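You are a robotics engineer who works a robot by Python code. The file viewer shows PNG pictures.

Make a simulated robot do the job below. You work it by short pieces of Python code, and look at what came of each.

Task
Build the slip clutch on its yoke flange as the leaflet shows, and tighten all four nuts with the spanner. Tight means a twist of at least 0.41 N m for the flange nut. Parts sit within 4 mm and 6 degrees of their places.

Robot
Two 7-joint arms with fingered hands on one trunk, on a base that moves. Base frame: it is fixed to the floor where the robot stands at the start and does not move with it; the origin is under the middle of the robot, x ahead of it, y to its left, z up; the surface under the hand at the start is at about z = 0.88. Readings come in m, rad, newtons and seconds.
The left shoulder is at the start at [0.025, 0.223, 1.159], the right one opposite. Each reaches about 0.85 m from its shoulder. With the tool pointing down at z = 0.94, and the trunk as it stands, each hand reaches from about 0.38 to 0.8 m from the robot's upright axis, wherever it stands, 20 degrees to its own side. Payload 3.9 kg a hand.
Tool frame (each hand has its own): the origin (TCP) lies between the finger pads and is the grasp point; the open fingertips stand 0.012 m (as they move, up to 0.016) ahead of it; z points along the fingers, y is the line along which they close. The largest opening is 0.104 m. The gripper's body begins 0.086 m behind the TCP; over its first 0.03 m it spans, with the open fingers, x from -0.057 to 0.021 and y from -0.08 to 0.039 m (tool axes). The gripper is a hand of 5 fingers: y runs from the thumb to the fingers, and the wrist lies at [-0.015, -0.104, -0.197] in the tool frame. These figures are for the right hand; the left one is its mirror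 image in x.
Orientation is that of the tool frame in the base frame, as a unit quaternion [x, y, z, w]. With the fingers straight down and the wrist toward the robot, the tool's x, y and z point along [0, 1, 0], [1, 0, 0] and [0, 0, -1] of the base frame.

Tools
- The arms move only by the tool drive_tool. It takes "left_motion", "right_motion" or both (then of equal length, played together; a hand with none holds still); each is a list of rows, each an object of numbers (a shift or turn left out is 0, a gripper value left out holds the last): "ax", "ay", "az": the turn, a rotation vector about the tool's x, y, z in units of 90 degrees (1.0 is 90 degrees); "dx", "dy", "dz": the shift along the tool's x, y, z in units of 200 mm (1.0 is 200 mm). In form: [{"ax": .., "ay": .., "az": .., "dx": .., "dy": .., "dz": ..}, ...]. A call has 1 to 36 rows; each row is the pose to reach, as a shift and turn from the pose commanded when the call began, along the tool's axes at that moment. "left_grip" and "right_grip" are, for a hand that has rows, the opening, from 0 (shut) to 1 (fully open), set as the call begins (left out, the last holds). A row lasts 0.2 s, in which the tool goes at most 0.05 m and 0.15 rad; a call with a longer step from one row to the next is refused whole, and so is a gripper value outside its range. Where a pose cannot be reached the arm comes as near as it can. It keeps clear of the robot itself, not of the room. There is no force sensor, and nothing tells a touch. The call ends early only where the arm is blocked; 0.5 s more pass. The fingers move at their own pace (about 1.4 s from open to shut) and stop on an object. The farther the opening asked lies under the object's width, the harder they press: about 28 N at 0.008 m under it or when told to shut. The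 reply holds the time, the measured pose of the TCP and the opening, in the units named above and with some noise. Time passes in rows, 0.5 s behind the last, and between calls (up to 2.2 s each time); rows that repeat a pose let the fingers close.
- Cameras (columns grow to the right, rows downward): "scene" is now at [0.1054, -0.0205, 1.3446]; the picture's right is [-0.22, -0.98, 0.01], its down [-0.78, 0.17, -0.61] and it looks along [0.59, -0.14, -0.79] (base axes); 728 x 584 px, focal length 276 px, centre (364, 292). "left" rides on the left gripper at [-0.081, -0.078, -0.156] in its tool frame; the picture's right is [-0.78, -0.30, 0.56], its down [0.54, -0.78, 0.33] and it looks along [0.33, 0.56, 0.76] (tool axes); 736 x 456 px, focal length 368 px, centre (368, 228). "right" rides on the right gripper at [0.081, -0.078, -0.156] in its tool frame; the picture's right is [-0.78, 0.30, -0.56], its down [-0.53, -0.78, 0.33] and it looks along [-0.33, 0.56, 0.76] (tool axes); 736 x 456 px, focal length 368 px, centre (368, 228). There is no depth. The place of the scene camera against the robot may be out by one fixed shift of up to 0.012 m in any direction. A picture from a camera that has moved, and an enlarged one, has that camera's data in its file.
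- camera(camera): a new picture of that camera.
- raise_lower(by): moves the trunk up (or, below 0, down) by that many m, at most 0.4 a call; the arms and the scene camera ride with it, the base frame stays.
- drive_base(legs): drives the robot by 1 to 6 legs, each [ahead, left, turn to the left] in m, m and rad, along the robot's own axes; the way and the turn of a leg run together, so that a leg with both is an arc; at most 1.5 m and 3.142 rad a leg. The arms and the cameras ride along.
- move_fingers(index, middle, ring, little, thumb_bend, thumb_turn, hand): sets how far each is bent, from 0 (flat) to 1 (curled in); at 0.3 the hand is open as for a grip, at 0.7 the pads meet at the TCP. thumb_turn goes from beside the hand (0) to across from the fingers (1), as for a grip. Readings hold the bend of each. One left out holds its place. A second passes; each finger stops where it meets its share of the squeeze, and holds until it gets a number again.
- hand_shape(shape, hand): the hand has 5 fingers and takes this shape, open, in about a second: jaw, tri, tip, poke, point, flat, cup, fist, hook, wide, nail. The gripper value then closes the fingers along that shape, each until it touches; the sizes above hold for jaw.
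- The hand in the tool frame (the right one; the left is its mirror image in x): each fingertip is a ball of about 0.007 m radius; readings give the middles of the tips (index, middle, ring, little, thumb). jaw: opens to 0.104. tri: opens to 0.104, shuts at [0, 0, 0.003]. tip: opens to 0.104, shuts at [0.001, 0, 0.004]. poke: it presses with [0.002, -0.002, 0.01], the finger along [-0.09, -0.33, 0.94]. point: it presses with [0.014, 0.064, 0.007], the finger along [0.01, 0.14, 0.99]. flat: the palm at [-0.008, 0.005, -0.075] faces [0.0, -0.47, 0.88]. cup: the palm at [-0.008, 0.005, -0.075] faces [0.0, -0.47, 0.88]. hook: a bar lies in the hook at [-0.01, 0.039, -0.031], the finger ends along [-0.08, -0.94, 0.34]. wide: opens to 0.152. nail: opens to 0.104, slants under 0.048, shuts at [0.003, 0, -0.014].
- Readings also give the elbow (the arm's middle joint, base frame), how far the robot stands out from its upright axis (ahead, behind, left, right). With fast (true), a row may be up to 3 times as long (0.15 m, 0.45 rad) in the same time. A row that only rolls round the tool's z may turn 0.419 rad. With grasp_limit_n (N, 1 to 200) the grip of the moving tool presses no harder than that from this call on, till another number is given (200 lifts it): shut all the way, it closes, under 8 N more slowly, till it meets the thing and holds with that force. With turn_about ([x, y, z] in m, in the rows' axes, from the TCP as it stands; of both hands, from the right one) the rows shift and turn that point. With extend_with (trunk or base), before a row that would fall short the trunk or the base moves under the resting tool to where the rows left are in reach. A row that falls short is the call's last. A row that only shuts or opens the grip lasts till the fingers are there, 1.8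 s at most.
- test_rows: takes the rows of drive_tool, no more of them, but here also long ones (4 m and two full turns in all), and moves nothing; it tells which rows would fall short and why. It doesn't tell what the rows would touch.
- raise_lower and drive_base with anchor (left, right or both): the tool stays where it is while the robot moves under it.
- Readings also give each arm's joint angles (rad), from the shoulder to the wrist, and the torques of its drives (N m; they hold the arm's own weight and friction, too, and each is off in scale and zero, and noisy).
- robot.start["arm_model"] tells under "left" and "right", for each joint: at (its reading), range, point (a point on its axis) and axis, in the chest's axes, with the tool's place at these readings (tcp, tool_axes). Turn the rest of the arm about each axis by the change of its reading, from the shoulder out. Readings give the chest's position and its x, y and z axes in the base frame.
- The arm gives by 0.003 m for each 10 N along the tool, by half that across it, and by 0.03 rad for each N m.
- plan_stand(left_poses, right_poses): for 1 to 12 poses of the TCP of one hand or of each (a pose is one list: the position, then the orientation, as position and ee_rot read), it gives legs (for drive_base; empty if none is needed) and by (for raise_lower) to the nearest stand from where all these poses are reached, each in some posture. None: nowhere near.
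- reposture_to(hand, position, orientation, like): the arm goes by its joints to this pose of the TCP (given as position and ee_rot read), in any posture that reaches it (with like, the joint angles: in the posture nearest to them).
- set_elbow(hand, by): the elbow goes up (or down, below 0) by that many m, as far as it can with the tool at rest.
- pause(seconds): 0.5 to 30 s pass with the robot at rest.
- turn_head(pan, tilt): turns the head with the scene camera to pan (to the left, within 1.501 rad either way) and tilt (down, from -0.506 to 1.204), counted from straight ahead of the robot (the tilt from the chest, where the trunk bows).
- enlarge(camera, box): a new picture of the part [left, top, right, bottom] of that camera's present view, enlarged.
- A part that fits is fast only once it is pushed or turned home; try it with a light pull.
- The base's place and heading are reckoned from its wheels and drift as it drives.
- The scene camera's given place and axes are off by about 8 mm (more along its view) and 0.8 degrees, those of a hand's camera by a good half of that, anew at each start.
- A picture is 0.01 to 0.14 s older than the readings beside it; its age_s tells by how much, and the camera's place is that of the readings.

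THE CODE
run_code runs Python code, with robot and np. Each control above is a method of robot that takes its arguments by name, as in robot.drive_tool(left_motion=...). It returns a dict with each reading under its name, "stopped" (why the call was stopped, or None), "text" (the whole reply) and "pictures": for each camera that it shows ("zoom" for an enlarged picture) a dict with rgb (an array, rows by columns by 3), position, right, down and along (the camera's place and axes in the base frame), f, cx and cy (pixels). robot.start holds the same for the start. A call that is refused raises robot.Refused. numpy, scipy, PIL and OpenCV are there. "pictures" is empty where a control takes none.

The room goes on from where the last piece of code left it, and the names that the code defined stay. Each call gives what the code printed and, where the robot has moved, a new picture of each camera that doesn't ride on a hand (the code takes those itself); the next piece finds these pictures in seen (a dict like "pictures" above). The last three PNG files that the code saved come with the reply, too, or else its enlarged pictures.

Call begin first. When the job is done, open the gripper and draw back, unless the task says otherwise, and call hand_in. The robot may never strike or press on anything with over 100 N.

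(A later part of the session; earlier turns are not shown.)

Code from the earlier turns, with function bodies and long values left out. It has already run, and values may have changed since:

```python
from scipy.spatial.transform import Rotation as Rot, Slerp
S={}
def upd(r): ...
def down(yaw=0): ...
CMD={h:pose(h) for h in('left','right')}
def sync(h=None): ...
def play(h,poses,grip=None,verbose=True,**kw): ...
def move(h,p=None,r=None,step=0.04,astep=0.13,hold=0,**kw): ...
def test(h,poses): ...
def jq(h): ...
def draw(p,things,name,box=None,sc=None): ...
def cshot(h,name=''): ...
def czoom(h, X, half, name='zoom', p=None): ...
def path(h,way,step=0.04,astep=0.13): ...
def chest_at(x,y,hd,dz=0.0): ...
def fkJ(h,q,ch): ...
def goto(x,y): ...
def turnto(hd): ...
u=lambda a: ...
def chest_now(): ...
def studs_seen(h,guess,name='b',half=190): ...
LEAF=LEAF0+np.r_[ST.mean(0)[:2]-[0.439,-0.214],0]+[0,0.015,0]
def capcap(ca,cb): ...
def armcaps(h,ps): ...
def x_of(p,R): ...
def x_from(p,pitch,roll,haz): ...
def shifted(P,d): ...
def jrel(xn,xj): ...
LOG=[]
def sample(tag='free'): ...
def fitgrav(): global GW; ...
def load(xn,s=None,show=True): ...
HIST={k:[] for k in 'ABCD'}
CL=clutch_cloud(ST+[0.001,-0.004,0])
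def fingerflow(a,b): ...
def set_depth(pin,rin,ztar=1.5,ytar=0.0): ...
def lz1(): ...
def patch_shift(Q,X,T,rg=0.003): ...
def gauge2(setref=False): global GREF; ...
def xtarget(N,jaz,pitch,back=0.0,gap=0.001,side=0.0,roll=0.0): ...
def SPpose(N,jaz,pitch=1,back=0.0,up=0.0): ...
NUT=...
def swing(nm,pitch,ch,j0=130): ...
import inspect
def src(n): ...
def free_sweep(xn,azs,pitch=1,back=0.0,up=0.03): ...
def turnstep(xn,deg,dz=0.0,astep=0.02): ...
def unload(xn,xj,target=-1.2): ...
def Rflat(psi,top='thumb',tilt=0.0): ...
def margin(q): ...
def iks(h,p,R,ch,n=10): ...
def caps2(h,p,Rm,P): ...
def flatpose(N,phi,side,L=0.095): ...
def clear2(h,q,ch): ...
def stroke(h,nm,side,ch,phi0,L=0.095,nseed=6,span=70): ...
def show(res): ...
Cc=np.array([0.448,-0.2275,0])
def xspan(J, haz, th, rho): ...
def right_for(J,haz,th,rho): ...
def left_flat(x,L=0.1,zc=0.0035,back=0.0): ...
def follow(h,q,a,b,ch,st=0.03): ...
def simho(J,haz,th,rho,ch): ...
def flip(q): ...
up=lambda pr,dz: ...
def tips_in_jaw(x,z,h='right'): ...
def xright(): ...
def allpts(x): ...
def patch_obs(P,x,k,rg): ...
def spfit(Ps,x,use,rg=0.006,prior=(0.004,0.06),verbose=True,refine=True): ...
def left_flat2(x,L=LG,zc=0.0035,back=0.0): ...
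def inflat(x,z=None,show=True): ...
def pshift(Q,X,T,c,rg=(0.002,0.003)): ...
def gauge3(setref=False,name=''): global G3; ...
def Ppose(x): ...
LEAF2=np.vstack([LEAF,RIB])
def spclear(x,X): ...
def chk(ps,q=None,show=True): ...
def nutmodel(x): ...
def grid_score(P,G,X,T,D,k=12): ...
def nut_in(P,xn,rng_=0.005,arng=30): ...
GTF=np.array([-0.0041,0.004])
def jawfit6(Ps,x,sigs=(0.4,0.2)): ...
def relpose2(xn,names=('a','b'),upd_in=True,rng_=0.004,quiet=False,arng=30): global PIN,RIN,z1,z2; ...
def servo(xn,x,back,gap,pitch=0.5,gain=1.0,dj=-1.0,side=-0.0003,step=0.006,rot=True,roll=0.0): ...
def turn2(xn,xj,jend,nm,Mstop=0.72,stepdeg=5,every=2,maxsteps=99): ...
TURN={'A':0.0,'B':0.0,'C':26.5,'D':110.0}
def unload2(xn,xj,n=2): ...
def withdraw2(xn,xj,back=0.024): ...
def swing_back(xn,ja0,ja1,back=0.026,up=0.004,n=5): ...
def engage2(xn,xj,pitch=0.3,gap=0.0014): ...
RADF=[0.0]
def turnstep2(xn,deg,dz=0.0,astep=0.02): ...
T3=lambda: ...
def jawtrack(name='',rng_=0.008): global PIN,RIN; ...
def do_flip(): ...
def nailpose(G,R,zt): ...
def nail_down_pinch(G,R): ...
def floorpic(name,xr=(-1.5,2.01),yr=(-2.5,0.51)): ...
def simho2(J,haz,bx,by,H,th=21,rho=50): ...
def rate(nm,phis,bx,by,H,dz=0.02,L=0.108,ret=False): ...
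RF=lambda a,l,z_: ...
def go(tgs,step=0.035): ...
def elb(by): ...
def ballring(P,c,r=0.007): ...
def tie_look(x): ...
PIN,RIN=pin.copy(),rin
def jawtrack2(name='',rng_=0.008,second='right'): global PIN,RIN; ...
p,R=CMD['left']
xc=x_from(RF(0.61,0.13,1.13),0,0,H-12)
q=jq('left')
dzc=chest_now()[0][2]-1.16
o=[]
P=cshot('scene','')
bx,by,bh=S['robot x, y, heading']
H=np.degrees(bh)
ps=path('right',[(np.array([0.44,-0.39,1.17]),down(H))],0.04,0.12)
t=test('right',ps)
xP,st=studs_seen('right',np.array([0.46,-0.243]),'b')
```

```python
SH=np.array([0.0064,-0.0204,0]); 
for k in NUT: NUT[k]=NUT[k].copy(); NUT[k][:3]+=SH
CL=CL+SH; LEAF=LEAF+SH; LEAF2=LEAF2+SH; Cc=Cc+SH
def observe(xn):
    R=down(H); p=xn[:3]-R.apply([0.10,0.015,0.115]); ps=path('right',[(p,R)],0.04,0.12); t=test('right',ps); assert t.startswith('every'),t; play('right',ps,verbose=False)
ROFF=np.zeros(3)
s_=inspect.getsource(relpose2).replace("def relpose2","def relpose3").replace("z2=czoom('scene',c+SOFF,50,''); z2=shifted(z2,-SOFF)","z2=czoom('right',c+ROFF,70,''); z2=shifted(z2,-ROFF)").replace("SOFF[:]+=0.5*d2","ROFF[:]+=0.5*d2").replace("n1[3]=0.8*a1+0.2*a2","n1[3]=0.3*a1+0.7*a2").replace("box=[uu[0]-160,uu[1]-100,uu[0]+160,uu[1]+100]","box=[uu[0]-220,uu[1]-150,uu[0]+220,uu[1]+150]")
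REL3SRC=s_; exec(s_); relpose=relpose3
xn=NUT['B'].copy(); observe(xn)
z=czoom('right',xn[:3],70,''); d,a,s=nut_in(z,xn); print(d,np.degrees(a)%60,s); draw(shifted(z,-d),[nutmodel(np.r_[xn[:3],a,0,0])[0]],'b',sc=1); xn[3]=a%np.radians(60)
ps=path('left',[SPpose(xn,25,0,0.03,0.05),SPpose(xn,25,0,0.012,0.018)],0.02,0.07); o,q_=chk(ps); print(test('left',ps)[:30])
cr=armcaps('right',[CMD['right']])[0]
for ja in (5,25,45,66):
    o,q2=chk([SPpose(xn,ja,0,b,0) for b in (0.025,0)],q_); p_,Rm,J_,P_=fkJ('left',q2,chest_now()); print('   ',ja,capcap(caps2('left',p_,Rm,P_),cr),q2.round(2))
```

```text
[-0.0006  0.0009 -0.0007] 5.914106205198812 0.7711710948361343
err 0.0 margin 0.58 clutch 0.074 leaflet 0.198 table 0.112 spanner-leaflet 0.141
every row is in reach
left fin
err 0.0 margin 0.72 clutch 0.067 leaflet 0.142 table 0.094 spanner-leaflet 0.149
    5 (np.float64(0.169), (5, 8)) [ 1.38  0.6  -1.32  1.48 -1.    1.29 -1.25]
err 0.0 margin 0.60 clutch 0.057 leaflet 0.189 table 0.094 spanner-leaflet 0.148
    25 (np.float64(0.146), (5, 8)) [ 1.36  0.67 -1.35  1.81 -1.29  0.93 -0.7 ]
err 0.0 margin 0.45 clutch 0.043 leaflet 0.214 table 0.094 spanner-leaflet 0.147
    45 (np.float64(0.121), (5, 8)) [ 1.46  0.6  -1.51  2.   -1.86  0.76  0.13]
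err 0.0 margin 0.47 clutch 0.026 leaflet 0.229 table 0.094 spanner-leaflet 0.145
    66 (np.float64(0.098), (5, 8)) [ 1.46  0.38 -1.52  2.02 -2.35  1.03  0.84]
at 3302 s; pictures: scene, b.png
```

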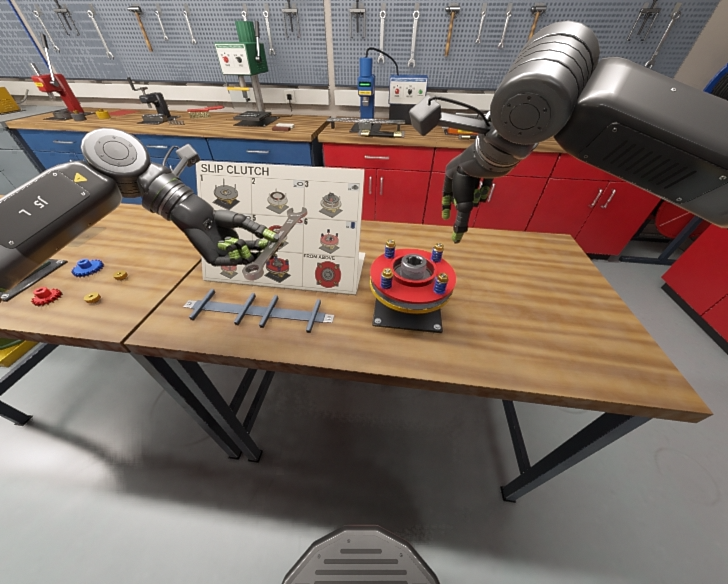

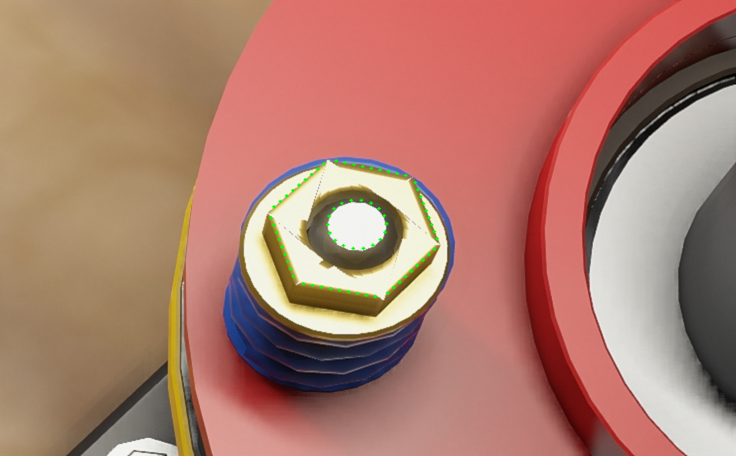

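```python
play('left',ps); sync('left'); n0=len(LOG); sample()
free_sweep(xn,[14,2,16,30,44,58,50,40,52,65],pitch=0,up=0.016,back=0.012); print([round(float(load(xn,s,show=False)[0]),2) for s in LOG[n0:]])
fitgrav(); print([round(float(load(xn,s,show=False)[0]),2) for s in LOG[n0:]])
p,R=SPpose(xn,65,0,0.024,0.008); move('left',p,R,step=0.007,verbose=False); sample(); gauge3(); xn,xj=relpose(xn,arng=6)
```

```text
left at [ 0.2743 -0.2225  1.0397] err mm [0.4 0.6 1. ] deg [ 0.1 -0.2  0.1] w 0.0018 t 3304.9
[-0.02, -0.14, -0.1, -0.01, 0.08, 0.28, -0.17, 0.07, 0.22, 0.1, 0.06]
99 samples; leave-one-out rms [0.422 0.416 0.169 0.218 0.062 0.076 0.036] friction [ 0.103 -0.105  0.001 -0.067 -0.03   0.001 -0.017]
[-0.01, -0.11, -0.07, -0.0, 0.03, 0.19, -0.21, -0.0, 0.14, 0.08, 0.05]
  SLIP letters along 0.34 out -0.94 | 17 along 0.10 out -0.46 | at grip out -1.08 | sc 0.51 0.72 tips y [ 4.6  3.9 -9.3] t 3319.4
corner 6.3 (+0.5; 0.56 0.77; d [0.4 0.1 0.1]) | jaw az 64.8 mis -1.5 along -25.6 side 0.8 gap 8.9 pitch 0.4 roll -1.3 sc [0.44 0.47]
  in hand: jaw [-110.2    0.1    2.6] grip y -2.8 z 3.5 | jaw up -2.9 roll -5.6 yaw 2.0
at 3319 s; pictures: scene, a.png, b.png
```

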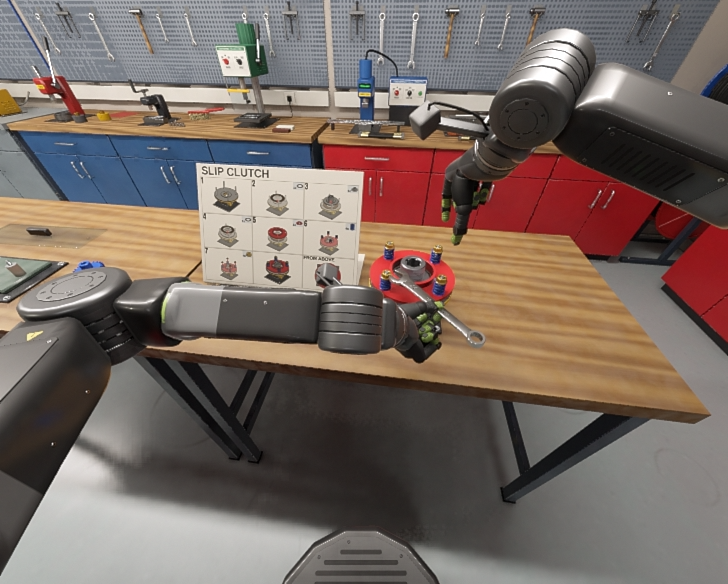

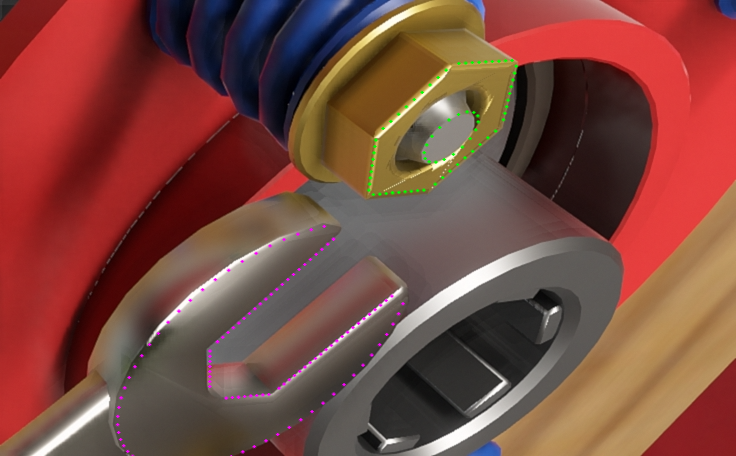

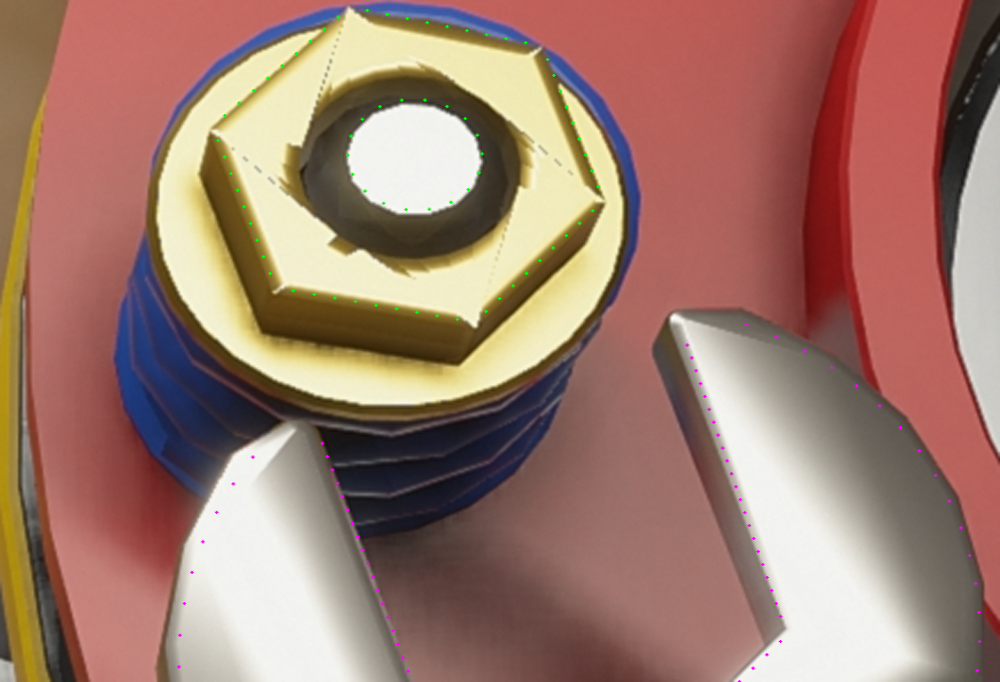

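```python
REL3SRC=REL3SRC.replace("c+ROFF,70,","c+ROFF,85,").replace("ja=np.degrees(x[3])%360","ja=(np.degrees(x[3])+90)%360-90").replace("min(s)>0.4:","min(s)>0.38:"); exec(REL3SRC); relpose=relpose3
GTF[:]=[-0.0062,0.003]
xn,xj,ok=engage2(xn,xj); print(ok); gauge3()
```

```text
corner 6.4 (+0.4; 0.54 0.77; d [-1.5 -0.6 -0.2]) | jaw az 65.5 mis -0.9 along -18.1 side 1.1 gap 1.6 pitch 0.2 roll -0.7 sc [0.53 0.62]
  in hand: jaw [-109.7   -0.5    1.4] grip y -2.7 z 2.1 | jaw up -2.6 roll -6.1 yaw 2.1
corner 6.2 (+0.9; 0.56 0.77; d [-1.6  0.3 -1.2]) | jaw az 66.6 mis 0.4 along -18.6 side -0.4 gap 1.6 pitch 0.4 roll -0.6 sc [0.51 0.61]
  in hand: jaw [-109.7   -0.6    1.1] grip y -2.5 z 3.9 | jaw up -2.5 roll -6.0 yaw 1.1
corner 5.7 (+1.7; 0.58 0.78; d [-1.9  0.  -1.1]) | jaw az 65.8 mis 0.1 along -13.8 side -0.0 gap 1.0 pitch 0.3 roll -0.7 sc [0.54 0.64]
  in hand: jaw [-109.8   -0.5    2. ] grip y -2.6 z 3.1 | jaw up -2.5 roll -6.1 yaw 1.9
   LOAD 0.05 +-0.12 N m  (radial -0.0 N, fz 0.0, grip moment 0.03)
corner 6.8 (+0.5; 0.61 0.75; d [-1.8 -0.2 -0.8]) | jaw az 66.2 mis -0.6 along -7.0 side -0.1 gap 0.8 pitch 0.2 roll -0.3 sc [0.55 0.63]
  in hand: jaw [-109.6   -1.1    0.7] grip y -2.5 z 2.8 | jaw up -2.2 roll -5.9 yaw 1.4
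   LOAD 0.04 +-0.11 N m  (radial 0.3 N, fz -0.0, grip moment 0.05)
corner 6.3 (+0.9; 0.65 0.76; d [-0.6  0.4 -0.7]) | jaw az 66.3 mis -0.0 along 1.0 side 0.3 gap 1.2 pitch 0.4 roll -0.7 sc [0.58 0.67]
  in hand: jaw [-109.9   -1.2    0.7] grip y -2.5 z 3.3 | jaw up -2.1 roll -6.1 yaw 1.1
   LOAD 0.10 +-0.11 N m  (radial -0.2 N, fz 0.0, grip moment 0.05)
True
  SLIP letters along 0.24 out -0.76 | 17 along 0.00 out 0.02 | at grip out -1.00 | sc 0.48 0.70 tips y [ 4.6  3.9 -9.3] t 3326.8
at 3327 s; pictures: scene, a.png, b.png
```

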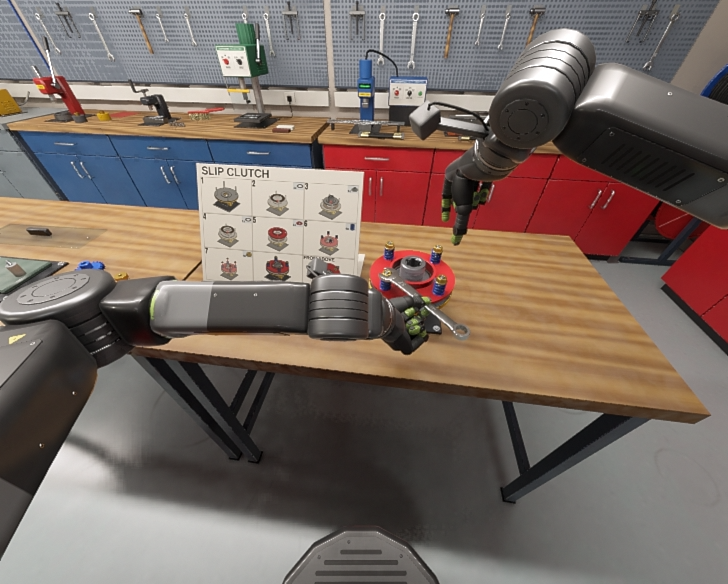

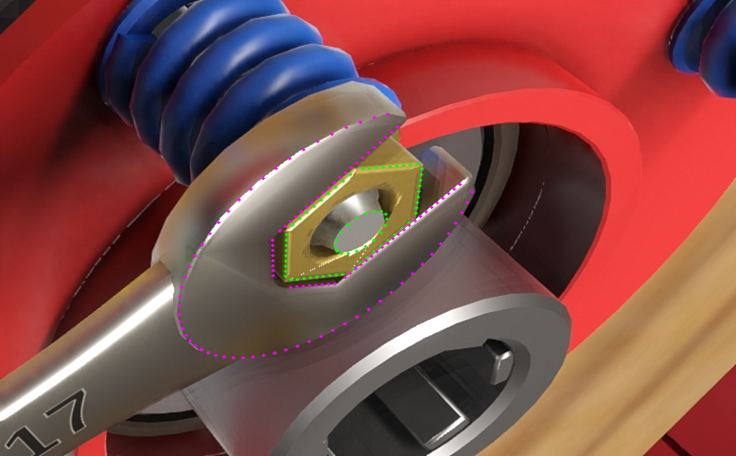

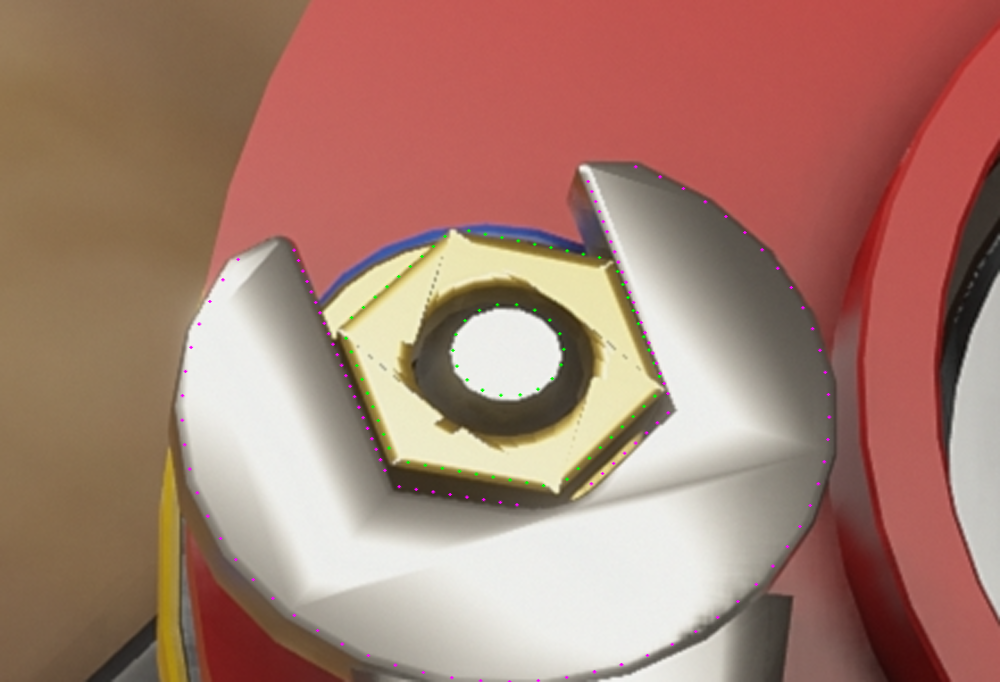

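```python
def gripz():
    a=RIN.apply(u(-16.2)); n=RIN.apply([0,0,1.0]); b=np.cross(n,a); o=PIN-0.0045*b-0.00325*n; g=o-a*o[0]/a[0]; return g[2]*1000,np.degrees(np.arcsin(-a[1])),np.degrees(np.arctan2(a[2],-a[0]))
def turn3(xn,xj,jend,nm,maxsteps=99,Mstop=0.74):
    RADF[0]=0; k=0; zs=[]; moving=False; why=None
    while k<maxsteps:
        ja=(np.degrees(xj[3])+90)%360-90
        if ja<=jend+0.8: break
        s=min(4.0 if TURN[nm]<92 else 1.7,ja-jend); turnstep2(xn,-s); k+=1
        M,rad=load(xn,show=False); RADF[0]=rad; c0=xn[3]
        xn,xj=relpose(xn+[0,0,0,-np.radians(s*0.7),0,0],arng=6,quiet=True); xn[3]%=np.radians(60); dc=(np.degrees(c0-xn[3])+30)%60-30; TURN[nm]+=dc; xn[2]-=0.0015*dc/360
        d=jrel(xn,xj); gz,pit,yaw=gripz(); zs.append(gz); gap=(xj[2]+0.0015-xn[2])*1000; HIST[nm].append((round(TURN[nm],1),round(float(M),2)))
        print(f'step {s:.1f} nut {dc:+.1f} total {TURN[nm]:.0f} load {M:.2f} rad {rad:.1f} | az {(np.degrees(xj[3])+90)%360-90:.1f} along {d[0]*1000:.1f} gap {gap:.1f} | grip z {gz:.1f} up {pit:.1f} yaw {yaw:.1f}')
        if M>Mstop: why='load'
        if moving and dc<0.35*s and M>0.5: why='nut stands'
        if dc>0.6*s: moving=True
        if not moving and k*s>8.5: why='nut never moved'
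        if np.mean(zs[-3:])>5.2 or abs(pit)>7 or abs(yaw)>6: why='grip'
        if d[0]<-0.0025 or gap>3.8: why='jaw'
        if why: print('STOP',why); break
    return xn,xj,why
HIST['B']=[]; xn[3]=np.radians(6.2); xn,xj,why=turn3(xn,xj,2,'B'); gauge3()
```

```text
step 4.0 nut -0.8 total -1 load 0.29 rad 0.1 | az 62.6 along 0.4 gap 1.0 | grip z 3.2 up -2.1 yaw 0.8
step 4.0 nut +5.9 total 5 load 0.41 rad -0.1 | az 59.0 along 0.5 gap 1.2 | grip z 3.3 up -2.3 yaw 0.5
step 4.0 nut +4.5 total 10 load 0.42 rad -0.0 | az 55.1 along 0.5 gap 1.2 | grip z 3.9 up -2.5 yaw 0.4
step 4.0 nut +3.8 total 13 load 0.22 rad -0.5 | az 50.9 along 0.4 gap 1.3 | grip z 4.0 up -2.5 yaw 0.4
step 4.0 nut +3.9 total 17 load 0.23 rad 0.3 | az 47.1 along 0.4 gap 1.2 | grip z 4.3 up -2.4 yaw 0.3
step 4.0 nut +3.2 total 20 load 0.47 rad -1.1 | az 43.4 along 0.4 gap 1.3 | grip z 4.1 up -2.4 yaw -0.0
step 4.0 nut +4.1 total 25 load 0.37 rad 0.1 | az 39.3 along 0.5 gap 1.3 | grip z 3.9 up -2.5 yaw 0.0
step 4.0 nut +3.4 total 28 load 0.39 rad -0.8 | az 35.2 along 0.5 gap 1.0 | grip z 4.5 up -2.9 yaw -0.0
step 4.0 nut +3.7 total 32 load 0.33 rad 0.8 | az 31.1 along 0.5 gap 1.0 | grip z 4.4 up -2.6 yaw 0.1
step 4.0 nut +5.5 total 37 load 0.40 rad 0.2 | az 27.7 along 0.6 gap 1.1 | grip z 4.4 up -2.7 yaw -0.1
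step 4.0 nut +3.6 total 41 load 0.31 rad -0.3 | az 23.2 along 0.6 gap 1.2 | grip z 4.1 up -2.6 yaw 0.1
step 4.0 nut +2.1 total 43 load 0.50 rad -0.9 | az 19.6 along 0.6 gap 1.1 | grip z 4.3 up -2.5 yaw 0.0
step 4.0 nut +4.3 total 47 load 0.47 rad -0.9 | az 15.0 along 0.5 gap 1.1 | grip z 4.1 up -2.6 yaw 0.6
step 4.0 nut +5.3 total 53 load 0.47 rad -0.6 | az 11.2 along 0.5 gap 1.1 | grip z 3.6 up -2.5 yaw 0.2
step 4.0 nut +4.3 total 57 load 0.31 rad -0.2 | az 6.9 along 0.5 gap 1.1 | grip z 4.1 up -2.8 yaw 0.5
step 4.0 nut +3.9 total 61 load 0.43 rad 0.8 | az 2.9 along 0.6 gap 1.1 | grip z 3.8 up -2.6 yaw 0.3
step 0.9 nut +1.2 total 62 load 0.28 rad 0.0 | az 2.0 along 0.5 gap 1.1 | grip z 3.6 up -2.2 yaw 0.7
  SLIP letters along 0.03 out -1.08 | 17 along -0.10 out 0.11 | at grip out -1.44 | sc 0.49 0.72 tips y [ 4.6  3.9 -9.3] t 3346.5
at 3346 s; pictures: scene, a.png, b.png
```

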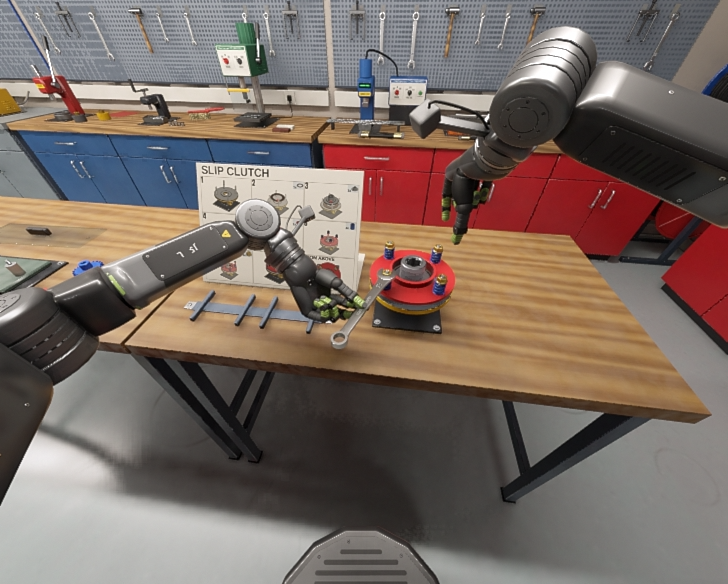

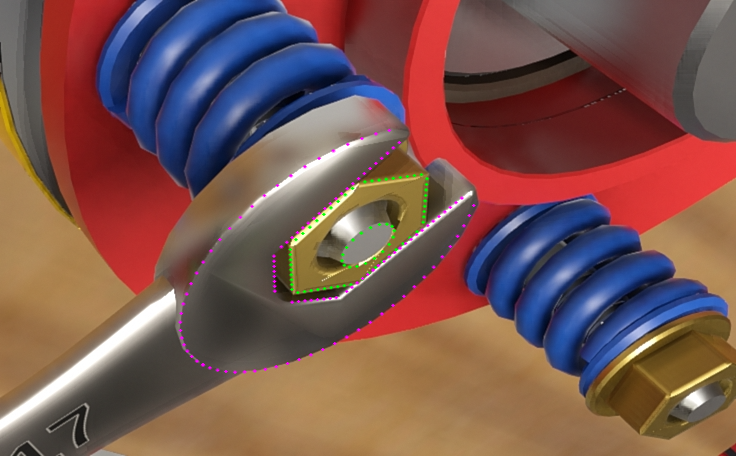

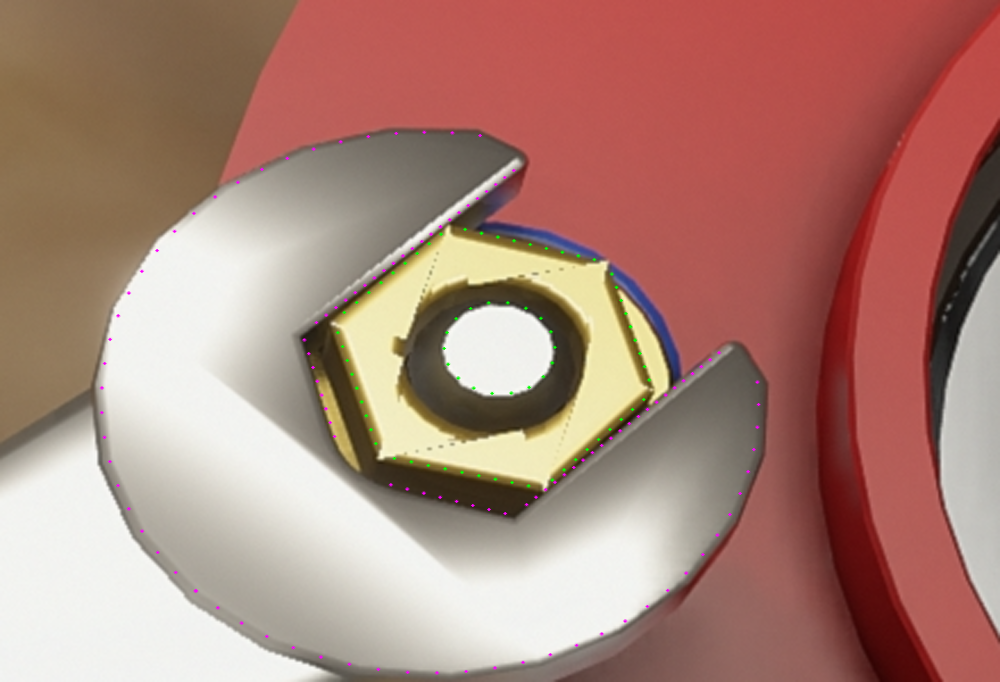

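```python
xn,xj=unload2(xn,xj); ok=withdraw2(xn,xj); assert ok
xn,xj=relpose(xn,arng=6,names=('','')); ja=np.degrees(xn[3])%60+60-1
swing_back(xn,4,ja,back=0.025,up=0.003,n=5); fitgrav(); xn,xj=relpose(xn,arng=6,names=('',''))
xn,xj,ok=engage2(xn,xj); print(ok); gauge3()
```

```text
unload: M -0.02
  unload: M -0.11
corner 4.7 (-0.2; 0.51 0.76; d [ 1.1  0.2 -0.9]) | jaw az 3.2 mis -1.4 along 1.1 side 0.4 gap 3.3 pitch 1.0 roll -0.9 sc [0.6  0.64]
  in hand: jaw [-109.7   -2.2    1.3] grip y -2.5 z 3.3 | jaw up -1.6 roll -6.1 yaw 1.4
   LOAD -0.06 +-0.08 N m  (radial -0.2 N, fz 0.2, grip moment -0.02)
  SLIP letters along 0.05 out -0.82 | 17 along -0.27 out 1.02 | at grip out -1.38 | sc 0.49 0.71 tips y [ 4.6  4.1 -8.4] t 3350.2
corner 4.1 (-0.5; 0.58 0.78; d [-1.1  1.5 -0.7]) | jaw az 4.3 mis 0.2 along -22.9 side 0.7 gap 2.1 pitch 0.9 roll -0.1 sc [0.56 0.71]
  in hand: jaw [-109.1   -2.     0.6] grip y -2.9 z 4.7 | jaw up -2.0 roll -5.2 yaw 0.3
107 samples; leave-one-out rms [0.41  0.41  0.168 0.224 0.064 0.078 0.036] friction [ 0.128 -0.111  0.005 -0.059 -0.027  0.001 -0.017]
corner 4.5 (+0.7; 0.57 0.77; d [-1.3  0.5 -1.2]) | jaw az 62.2 mis -2.4 along -26.0 side -0.4 gap 4.5 pitch -0.2 roll -1.1 sc [0.54 0.61]
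  in hand: jaw [-109.7   -2.1    0.2] grip y -2.6 z 3.1 | jaw up -1.7 roll -6.4 yaw 1.0
corner 4.6 (+0.8; 0.58 0.77; d [-0.4 -0.1 -0.1]) | jaw az 63.9 mis -0.6 along -19.7 side -0.4 gap 1.1 pitch -0.2 roll -0.1 sc [0.52 0.6 ]
  in hand: jaw [-109.6   -2.3   -0. ] grip y -2.5 z 3.8 | jaw up -1.6 roll -6.3 yaw 0.5
corner 3.4 (+2.1; 0.59 0.78; d [-1.5  0.6 -1.4]) | jaw az 63.8 mis 0.4 along -13.5 side -0.2 gap 0.8 pitch -0.2 roll -0.4 sc [0.55 0.65]
  in hand: jaw [-109.5   -2.3   -0.1] grip y -2.6 z 3.5 | jaw up -1.5 roll -6.4 yaw 0.6
   LOAD 0.06 +-0.11 N m  (radial -0.2 N, fz -0.1, grip moment 0.02)
corner 4.1 (+2.5; 0.61 0.76; d [-0.9  0.4 -0.9]) | jaw az 63.5 mis -0.6 along -5.8 side 0.3 gap 1.2 pitch 0.2 roll -0.0 sc [0.55 0.64]
  in hand: jaw [-109.5   -2.6    0.1] grip y -2.2 z 2.5 | jaw up -1.3 roll -6.2 yaw 1.3
   LOAD 0.07 +-0.11 N m  (radial 0.2 N, fz -0.1, grip moment 0.06)
corner 4.0 (+1.5; 0.59 0.78; d [ 0.3  0.5 -0.4]) | jaw az 63.6 mis -0.4 along 0.5 side 0.3 gap 0.9 pitch 0.1 roll 0.5 sc [0.43 0.66]
  in hand: jaw [-109.9   -2.6    0.4] grip y -2.4 z 3.3 | jaw up -1.3 roll -6.0 yaw 1.0
   LOAD -0.12 +-0.10 N m  (radial 0.6 N, fz 0.3, grip moment -0.00)
True
  SLIP letters along 0.12 out -0.79 | 17 along -0.23 out 1.23 | at grip out -1.40 | sc 0.46 0.67 tips y [ 4.6  4.1 -8.4] t 3363.1
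at 3363 s; pictures: scene, a.png, b.png
```

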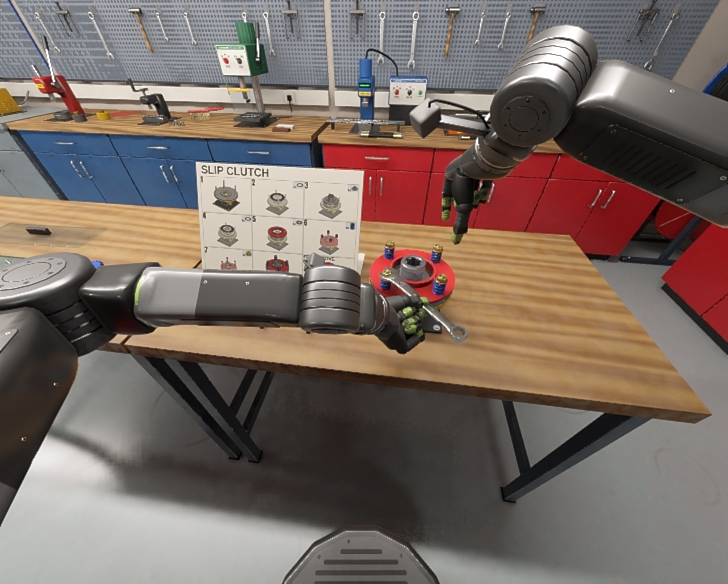

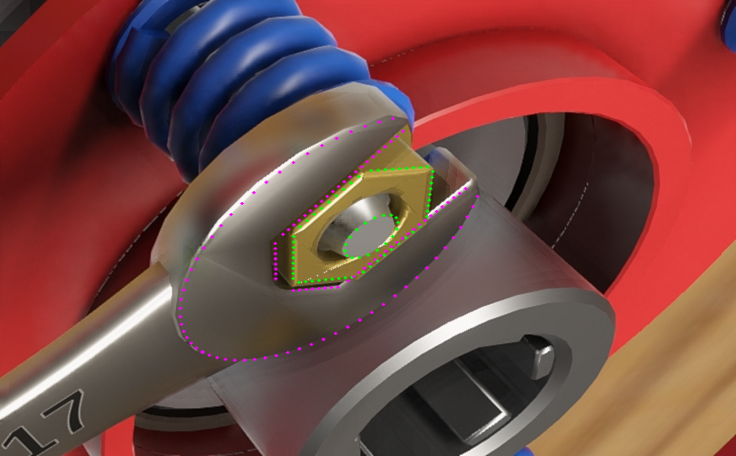

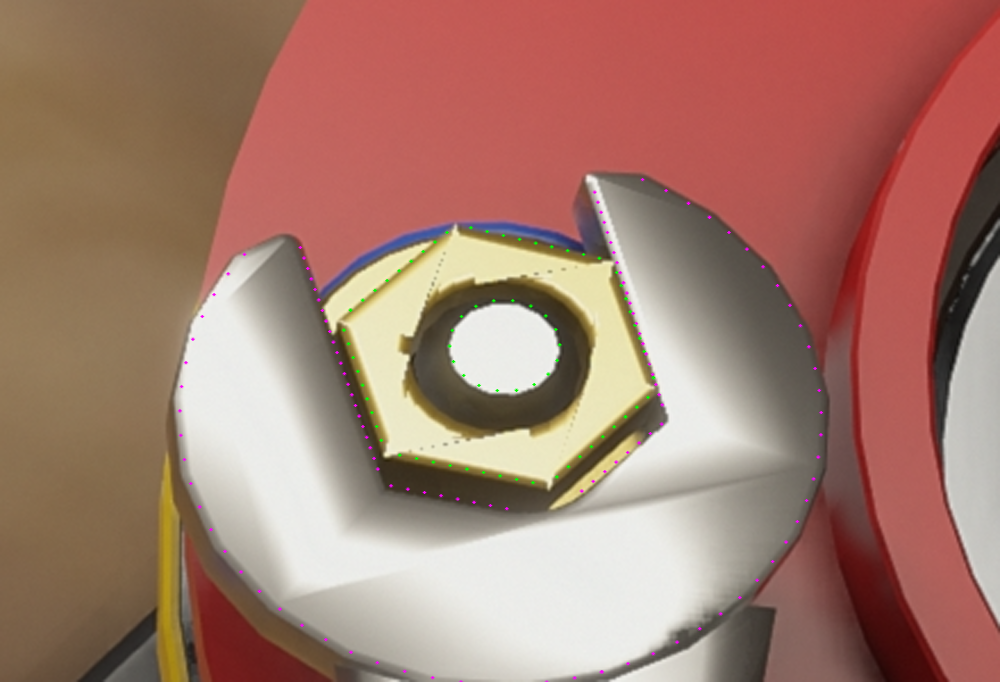

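```python
T3SRC=inspect.getsource(turn3).replace("4.0 if TURN[nm]<92 else 1.7","4.0 if TURN[nm]<50 else 2.0").replace("if M>Mstop: why='load'","if M>Mstop: why='load'\n        if yaw<YAW0-1.3: why='yaw'"); exec(T3SRC); YAW0=0.2
xn[3]=np.radians(4.2); xn,xj,why=turn3(xn,xj,-4,'B'); gauge3()
```

```text
step 2.0 nut -0.9 total 61 load -0.07 rad 0.4 | az 61.3 along 0.2 gap 1.4 | grip z 2.8 up -1.5 yaw 1.1
step 2.0 nut +2.4 total 63 load 0.31 rad -0.7 | az 60.2 along 0.3 gap 1.5 | grip z 3.0 up -1.0 yaw 0.4
step 2.0 nut +0.3 total 64 load 0.40 rad -0.4 | az 58.3 along 0.3 gap 1.3 | grip z 3.6 up -1.2 yaw 0.3
step 2.0 nut +1.9 total 66 load 0.59 rad -0.1 | az 56.3 along 0.3 gap 1.3 | grip z 3.0 up -1.4 yaw 0.5
step 2.0 nut +1.7 total 67 load 0.57 rad -0.8 | az 54.1 along 0.3 gap 1.7 | grip z 2.8 up -1.3 yaw 0.5
step 2.0 nut +3.5 total 71 load 0.56 rad 1.0 | az 53.3 along 0.4 gap 1.7 | grip z 3.7 up -1.2 yaw -0.7
step 2.0 nut +2.6 total 73 load 0.39 rad 0.2 | az 51.1 along 0.3 gap 1.5 | grip z 4.2 up -1.6 yaw -0.3
step 2.0 nut +1.8 total 75 load 0.29 rad 1.4 | az 48.8 along 0.3 gap 1.5 | grip z 3.4 up -1.5 yaw -0.2
step 2.0 nut +1.8 total 77 load 0.51 rad -1.3 | az 46.4 along 0.3 gap 1.6 | grip z 3.3 up -1.4 yaw 0.2
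step 2.0 nut +2.3 total 79 load 0.52 rad 0.4 | az 44.2 along 0.2 gap 1.6 | grip z 3.9 up -1.6 yaw 0.0
step 2.0 nut +1.8 total 81 load 0.61 rad -0.3 | az 42.9 along 0.3 gap 1.6 | grip z 4.4 up -1.2 yaw -0.6
step 2.0 nut +1.8 total 83 load 0.63 rad -0.1 | az 41.1 along 0.3 gap 1.6 | grip z 4.4 up -1.5 yaw -0.4
step 2.0 nut +1.8 total 85 load 0.58 rad -0.3 | az 38.9 along 0.4 gap 1.4 | grip z 3.9 up -1.6 yaw -0.3
step 2.0 nut +3.2 total 88 load 0.59 rad 1.1 | az 36.9 along 0.5 gap 1.1 | grip z 4.4 up -1.2 yaw -0.4
step 2.0 nut -0.5 total 87 load 0.65 rad -0.5 | az 34.8 along 0.6 gap 1.3 | grip z 4.1 up -1.5 yaw -0.2
STOP nut stands
  SLIP letters along -0.14 out -1.37 | 17 along -0.30 out 0.72 | at grip out -2.00 | sc 0.50 0.66 tips y [ 4.6  5.  -8.4] t 3374.4
at 3374 s; pictures: scene, a.png, b.png
```

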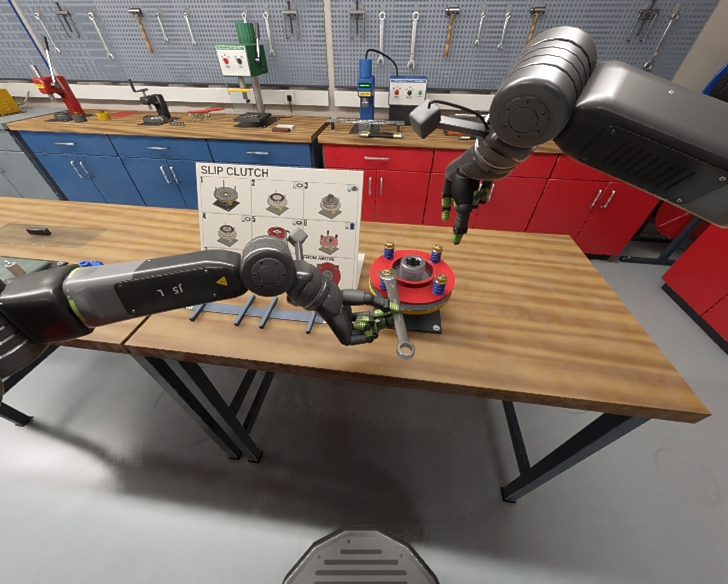

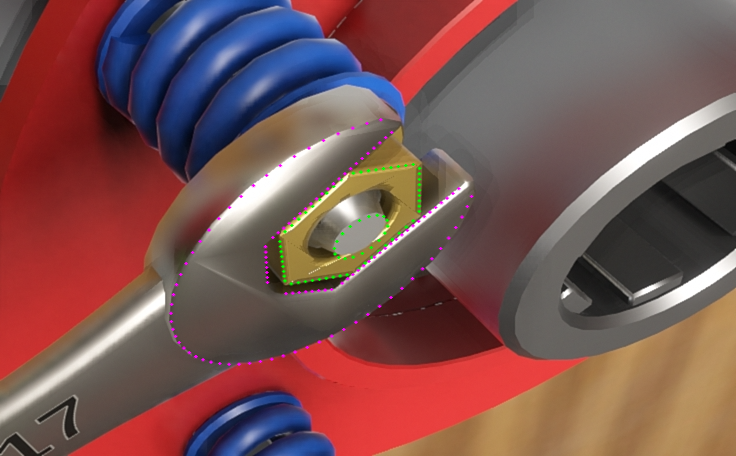

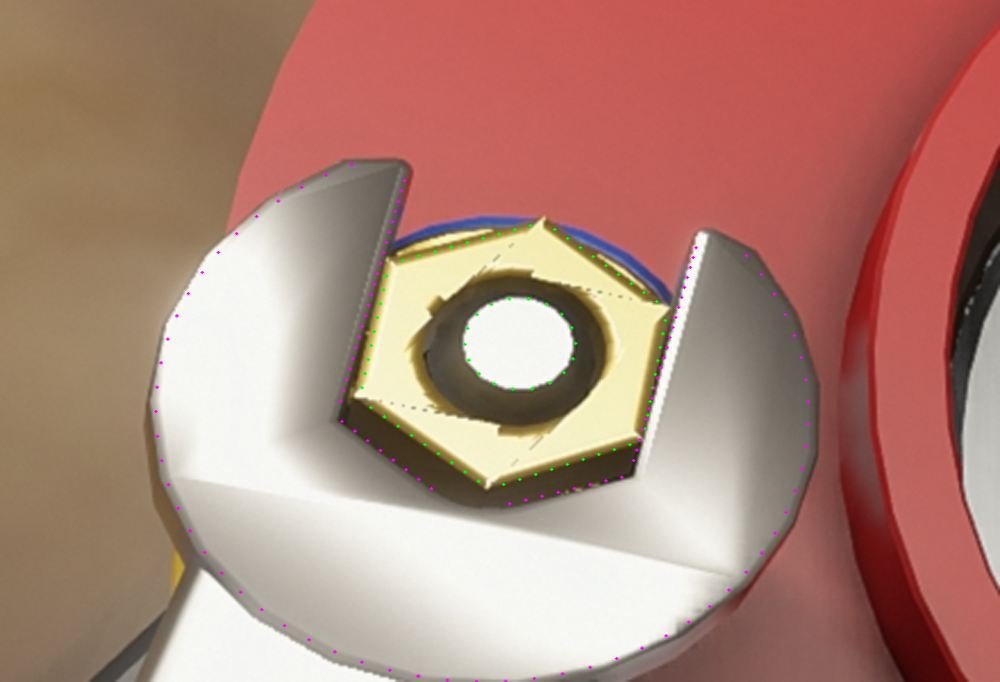

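```python
import inspect
print(HIST['B']); print(HIST['A']); print(HIST['D'])
xn,xj,why=turn3(xn,xj,-4,'B',maxsteps=2)
print(why)
```

```text
[(np.float64(-0.8), 0.29), (np.float64(5.0), 0.41), (np.float64(9.6), 0.42), (np.float64(13.3), 0.22), (np.float64(17.3), 0.23), (np.float64(20.5), 0.47), (np.float64(24.6), 0.37), (np.float64(28.0), 0.39), (np.float64(31.7), 0.33), (np.float64(37.2), 0.4), (np.float64(40.8), 0.31), (np.float64(42.9), 0.5), (np.float64(47.2), 0.47), (np.float64(52.5), 0.47), (np.float64(56.8), 0.31), (np.float64(60.7), 0.43), (np.float64(61.9), 0.28), (np.float64(61.1), -0.07), (np.float64(63.5), 0.31), (np.float64(63.8), 0.4), (np.float64(65.7), 0.59), (np.float64(67.4), 0.57), (np.float64(70.9), 0.56), (np.float64(73.5), 0.39), (np.float64(75.3), 0.29), (np.float64(77.1), 0.51), (np.float64(79.3), 0.52), (np.float64(81.1), 0.61), (np.float64(82.9), 0.63), (np.float64(84.7), 0.58), (np.float64(87.9), 0.59), (np.float64(87.4), 0.65)]
[(9, [0.22, 0.18]), (18, [0.17, 0.24]), (26, [0.22, 0.12]), (39, [0.2, 0.23]), (46, [0.28, 0.37]), (50, [0.46]), (62, [0.33, 0.23, 0.36]), (77, [0.38, 0.47, 0.43]), (92, [0.39, 0.48, 0.5]), (105, [0.41, 0.39, 0.26]), (109, [0.39, 0.26, 0.42]), (121, [0.28, 0.48, 0.5]), (121, [0.48, 0.5, 1.53])]
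[(114, [0.16, 0.51, 0.44]), (122, [0.45, 0.52, 0.55]), (122, [0.8, -0.05, 0.02])]
step 2.0 nut +4.1 total 91 load 0.44 rad -0.1 | az 32.7 along 0.5 gap 1.2 | grip z 4.4 up -1.7 yaw 0.1
step 2.0 nut +1.7 total 93 load 0.60 rad -1.2 | az 30.9 along 0.6 gap 1.2 | grip z 4.2 up -1.5 yaw -0.7
None
at 3376 s; pictures: scene, a.png, b.png
```

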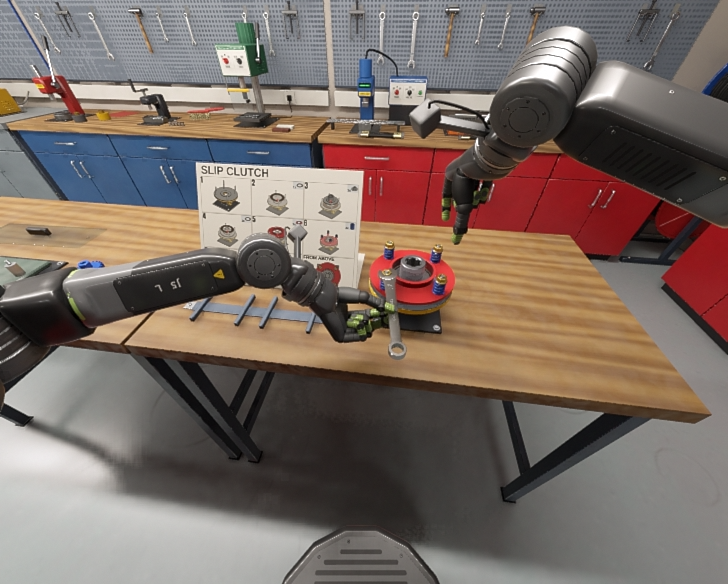

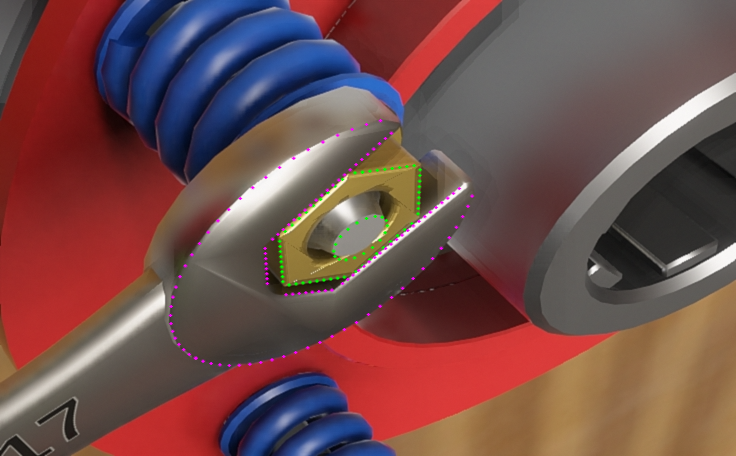

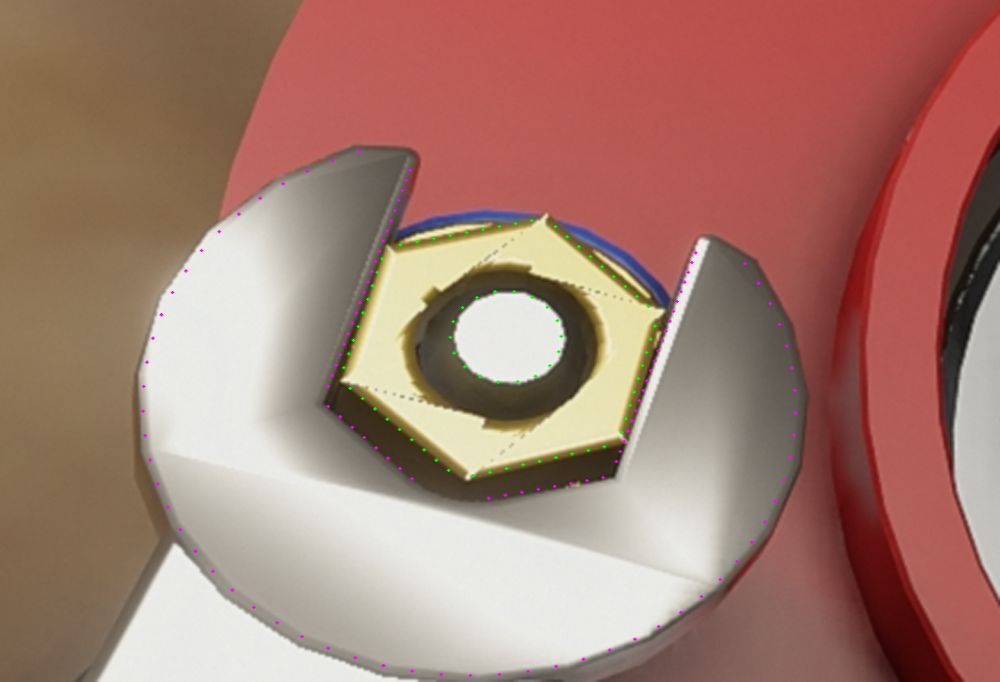

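```python
xn,xj,why=turn3(xn,xj,-4,'B',maxsteps=7)
print(why)
```

```text
step 2.0 nut +0.5 total 94 load 0.46 rad 0.0 | az 28.8 along 0.6 gap 1.4 | grip z 4.4 up -1.6 yaw -0.2
step 2.0 nut +1.8 total 95 load 0.45 rad -0.1 | az 27.0 along 0.5 gap 1.2 | grip z 4.3 up -1.4 yaw -0.6
step 2.0 nut +2.7 total 98 load 0.67 rad -0.7 | az 24.8 along 0.5 gap 1.2 | grip z 3.5 up -1.3 yaw -0.4
step 2.0 nut +0.9 total 99 load 0.62 rad -0.9 | az 23.0 along 0.5 gap 1.2 | grip z 4.5 up -1.5 yaw -0.3
step 2.0 nut +2.9 total 102 load 0.52 rad 1.3 | az 20.5 along 0.5 gap 1.3 | grip z 4.8 up -1.9 yaw 0.2
step 2.0 nut +2.1 total 104 load 0.32 rad 1.5 | az 18.4 along 0.3 gap 1.3 | grip z 3.9 up -1.2 yaw -0.1
step 2.0 nut +2.3 total 106 load 0.44 rad 0.9 | az 16.8 along 0.7 gap 1.3 | grip z 3.7 up -1.5 yaw -0.3
None
at 3381 s; pictures: scene, a.png, b.png
```

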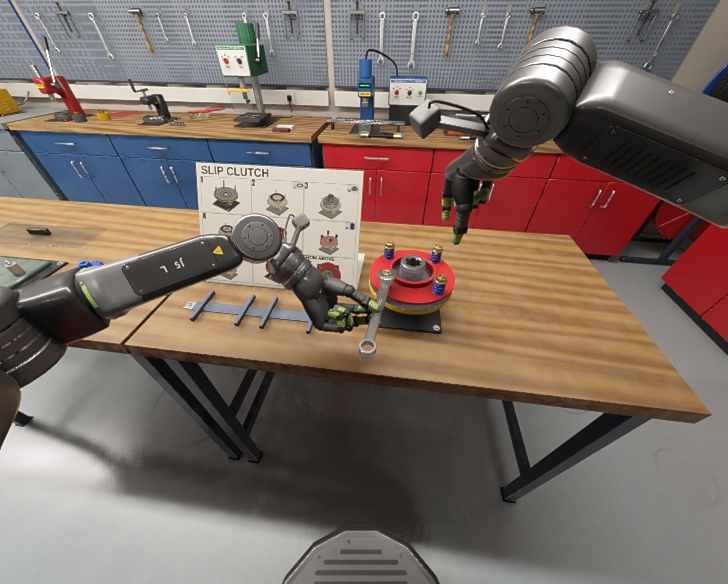

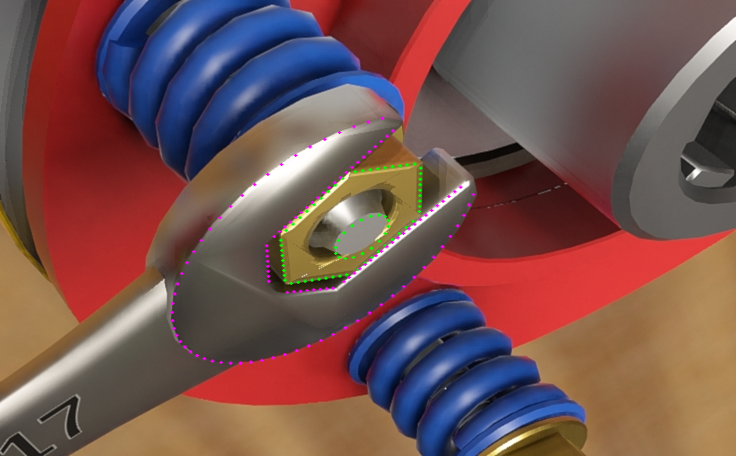

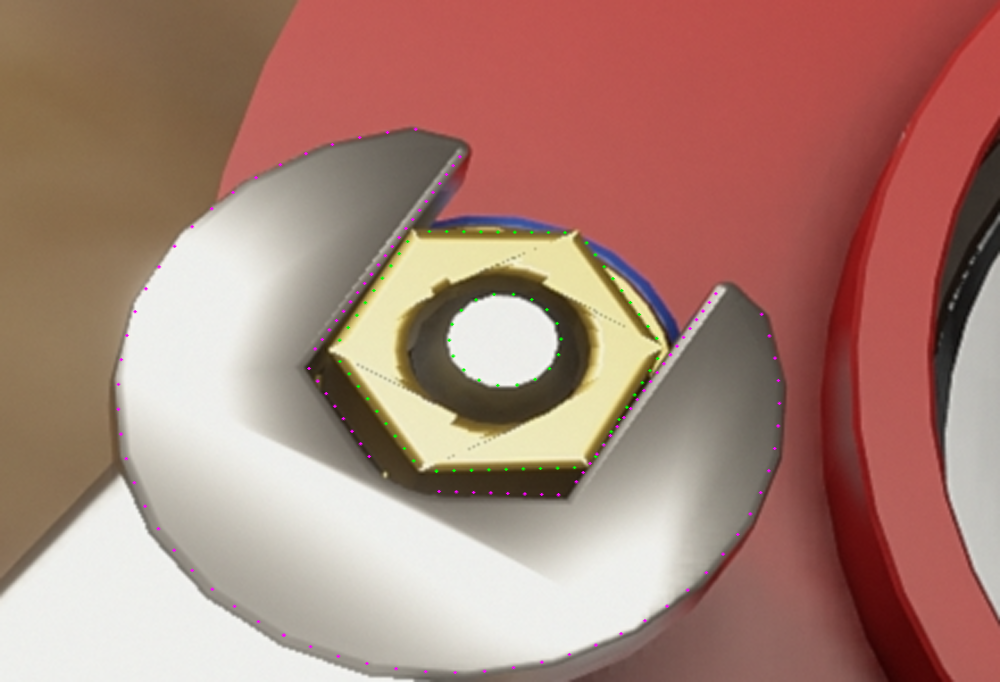

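```python
xn,xj,why=turn3(xn,xj,-4,'B',maxsteps=6)
print(why)
```

```text
step 2.0 nut +0.5 total 107 load 0.34 rad 2.0 | az 14.5 along 0.7 gap 1.3 | grip z 4.4 up -1.5 yaw 0.0
step 2.0 nut +5.1 total 112 load 0.52 rad 0.1 | az 12.7 along 0.4 gap 1.3 | grip z 4.6 up -1.7 yaw -0.2
step 2.0 nut -0.5 total 112 load 0.54 rad 0.6 | az 11.1 along 0.4 gap 1.4 | grip z 4.3 up -1.5 yaw -0.8
STOP nut stands
nut stands
at 3384 s; pictures: scene, a.png, b.png
```

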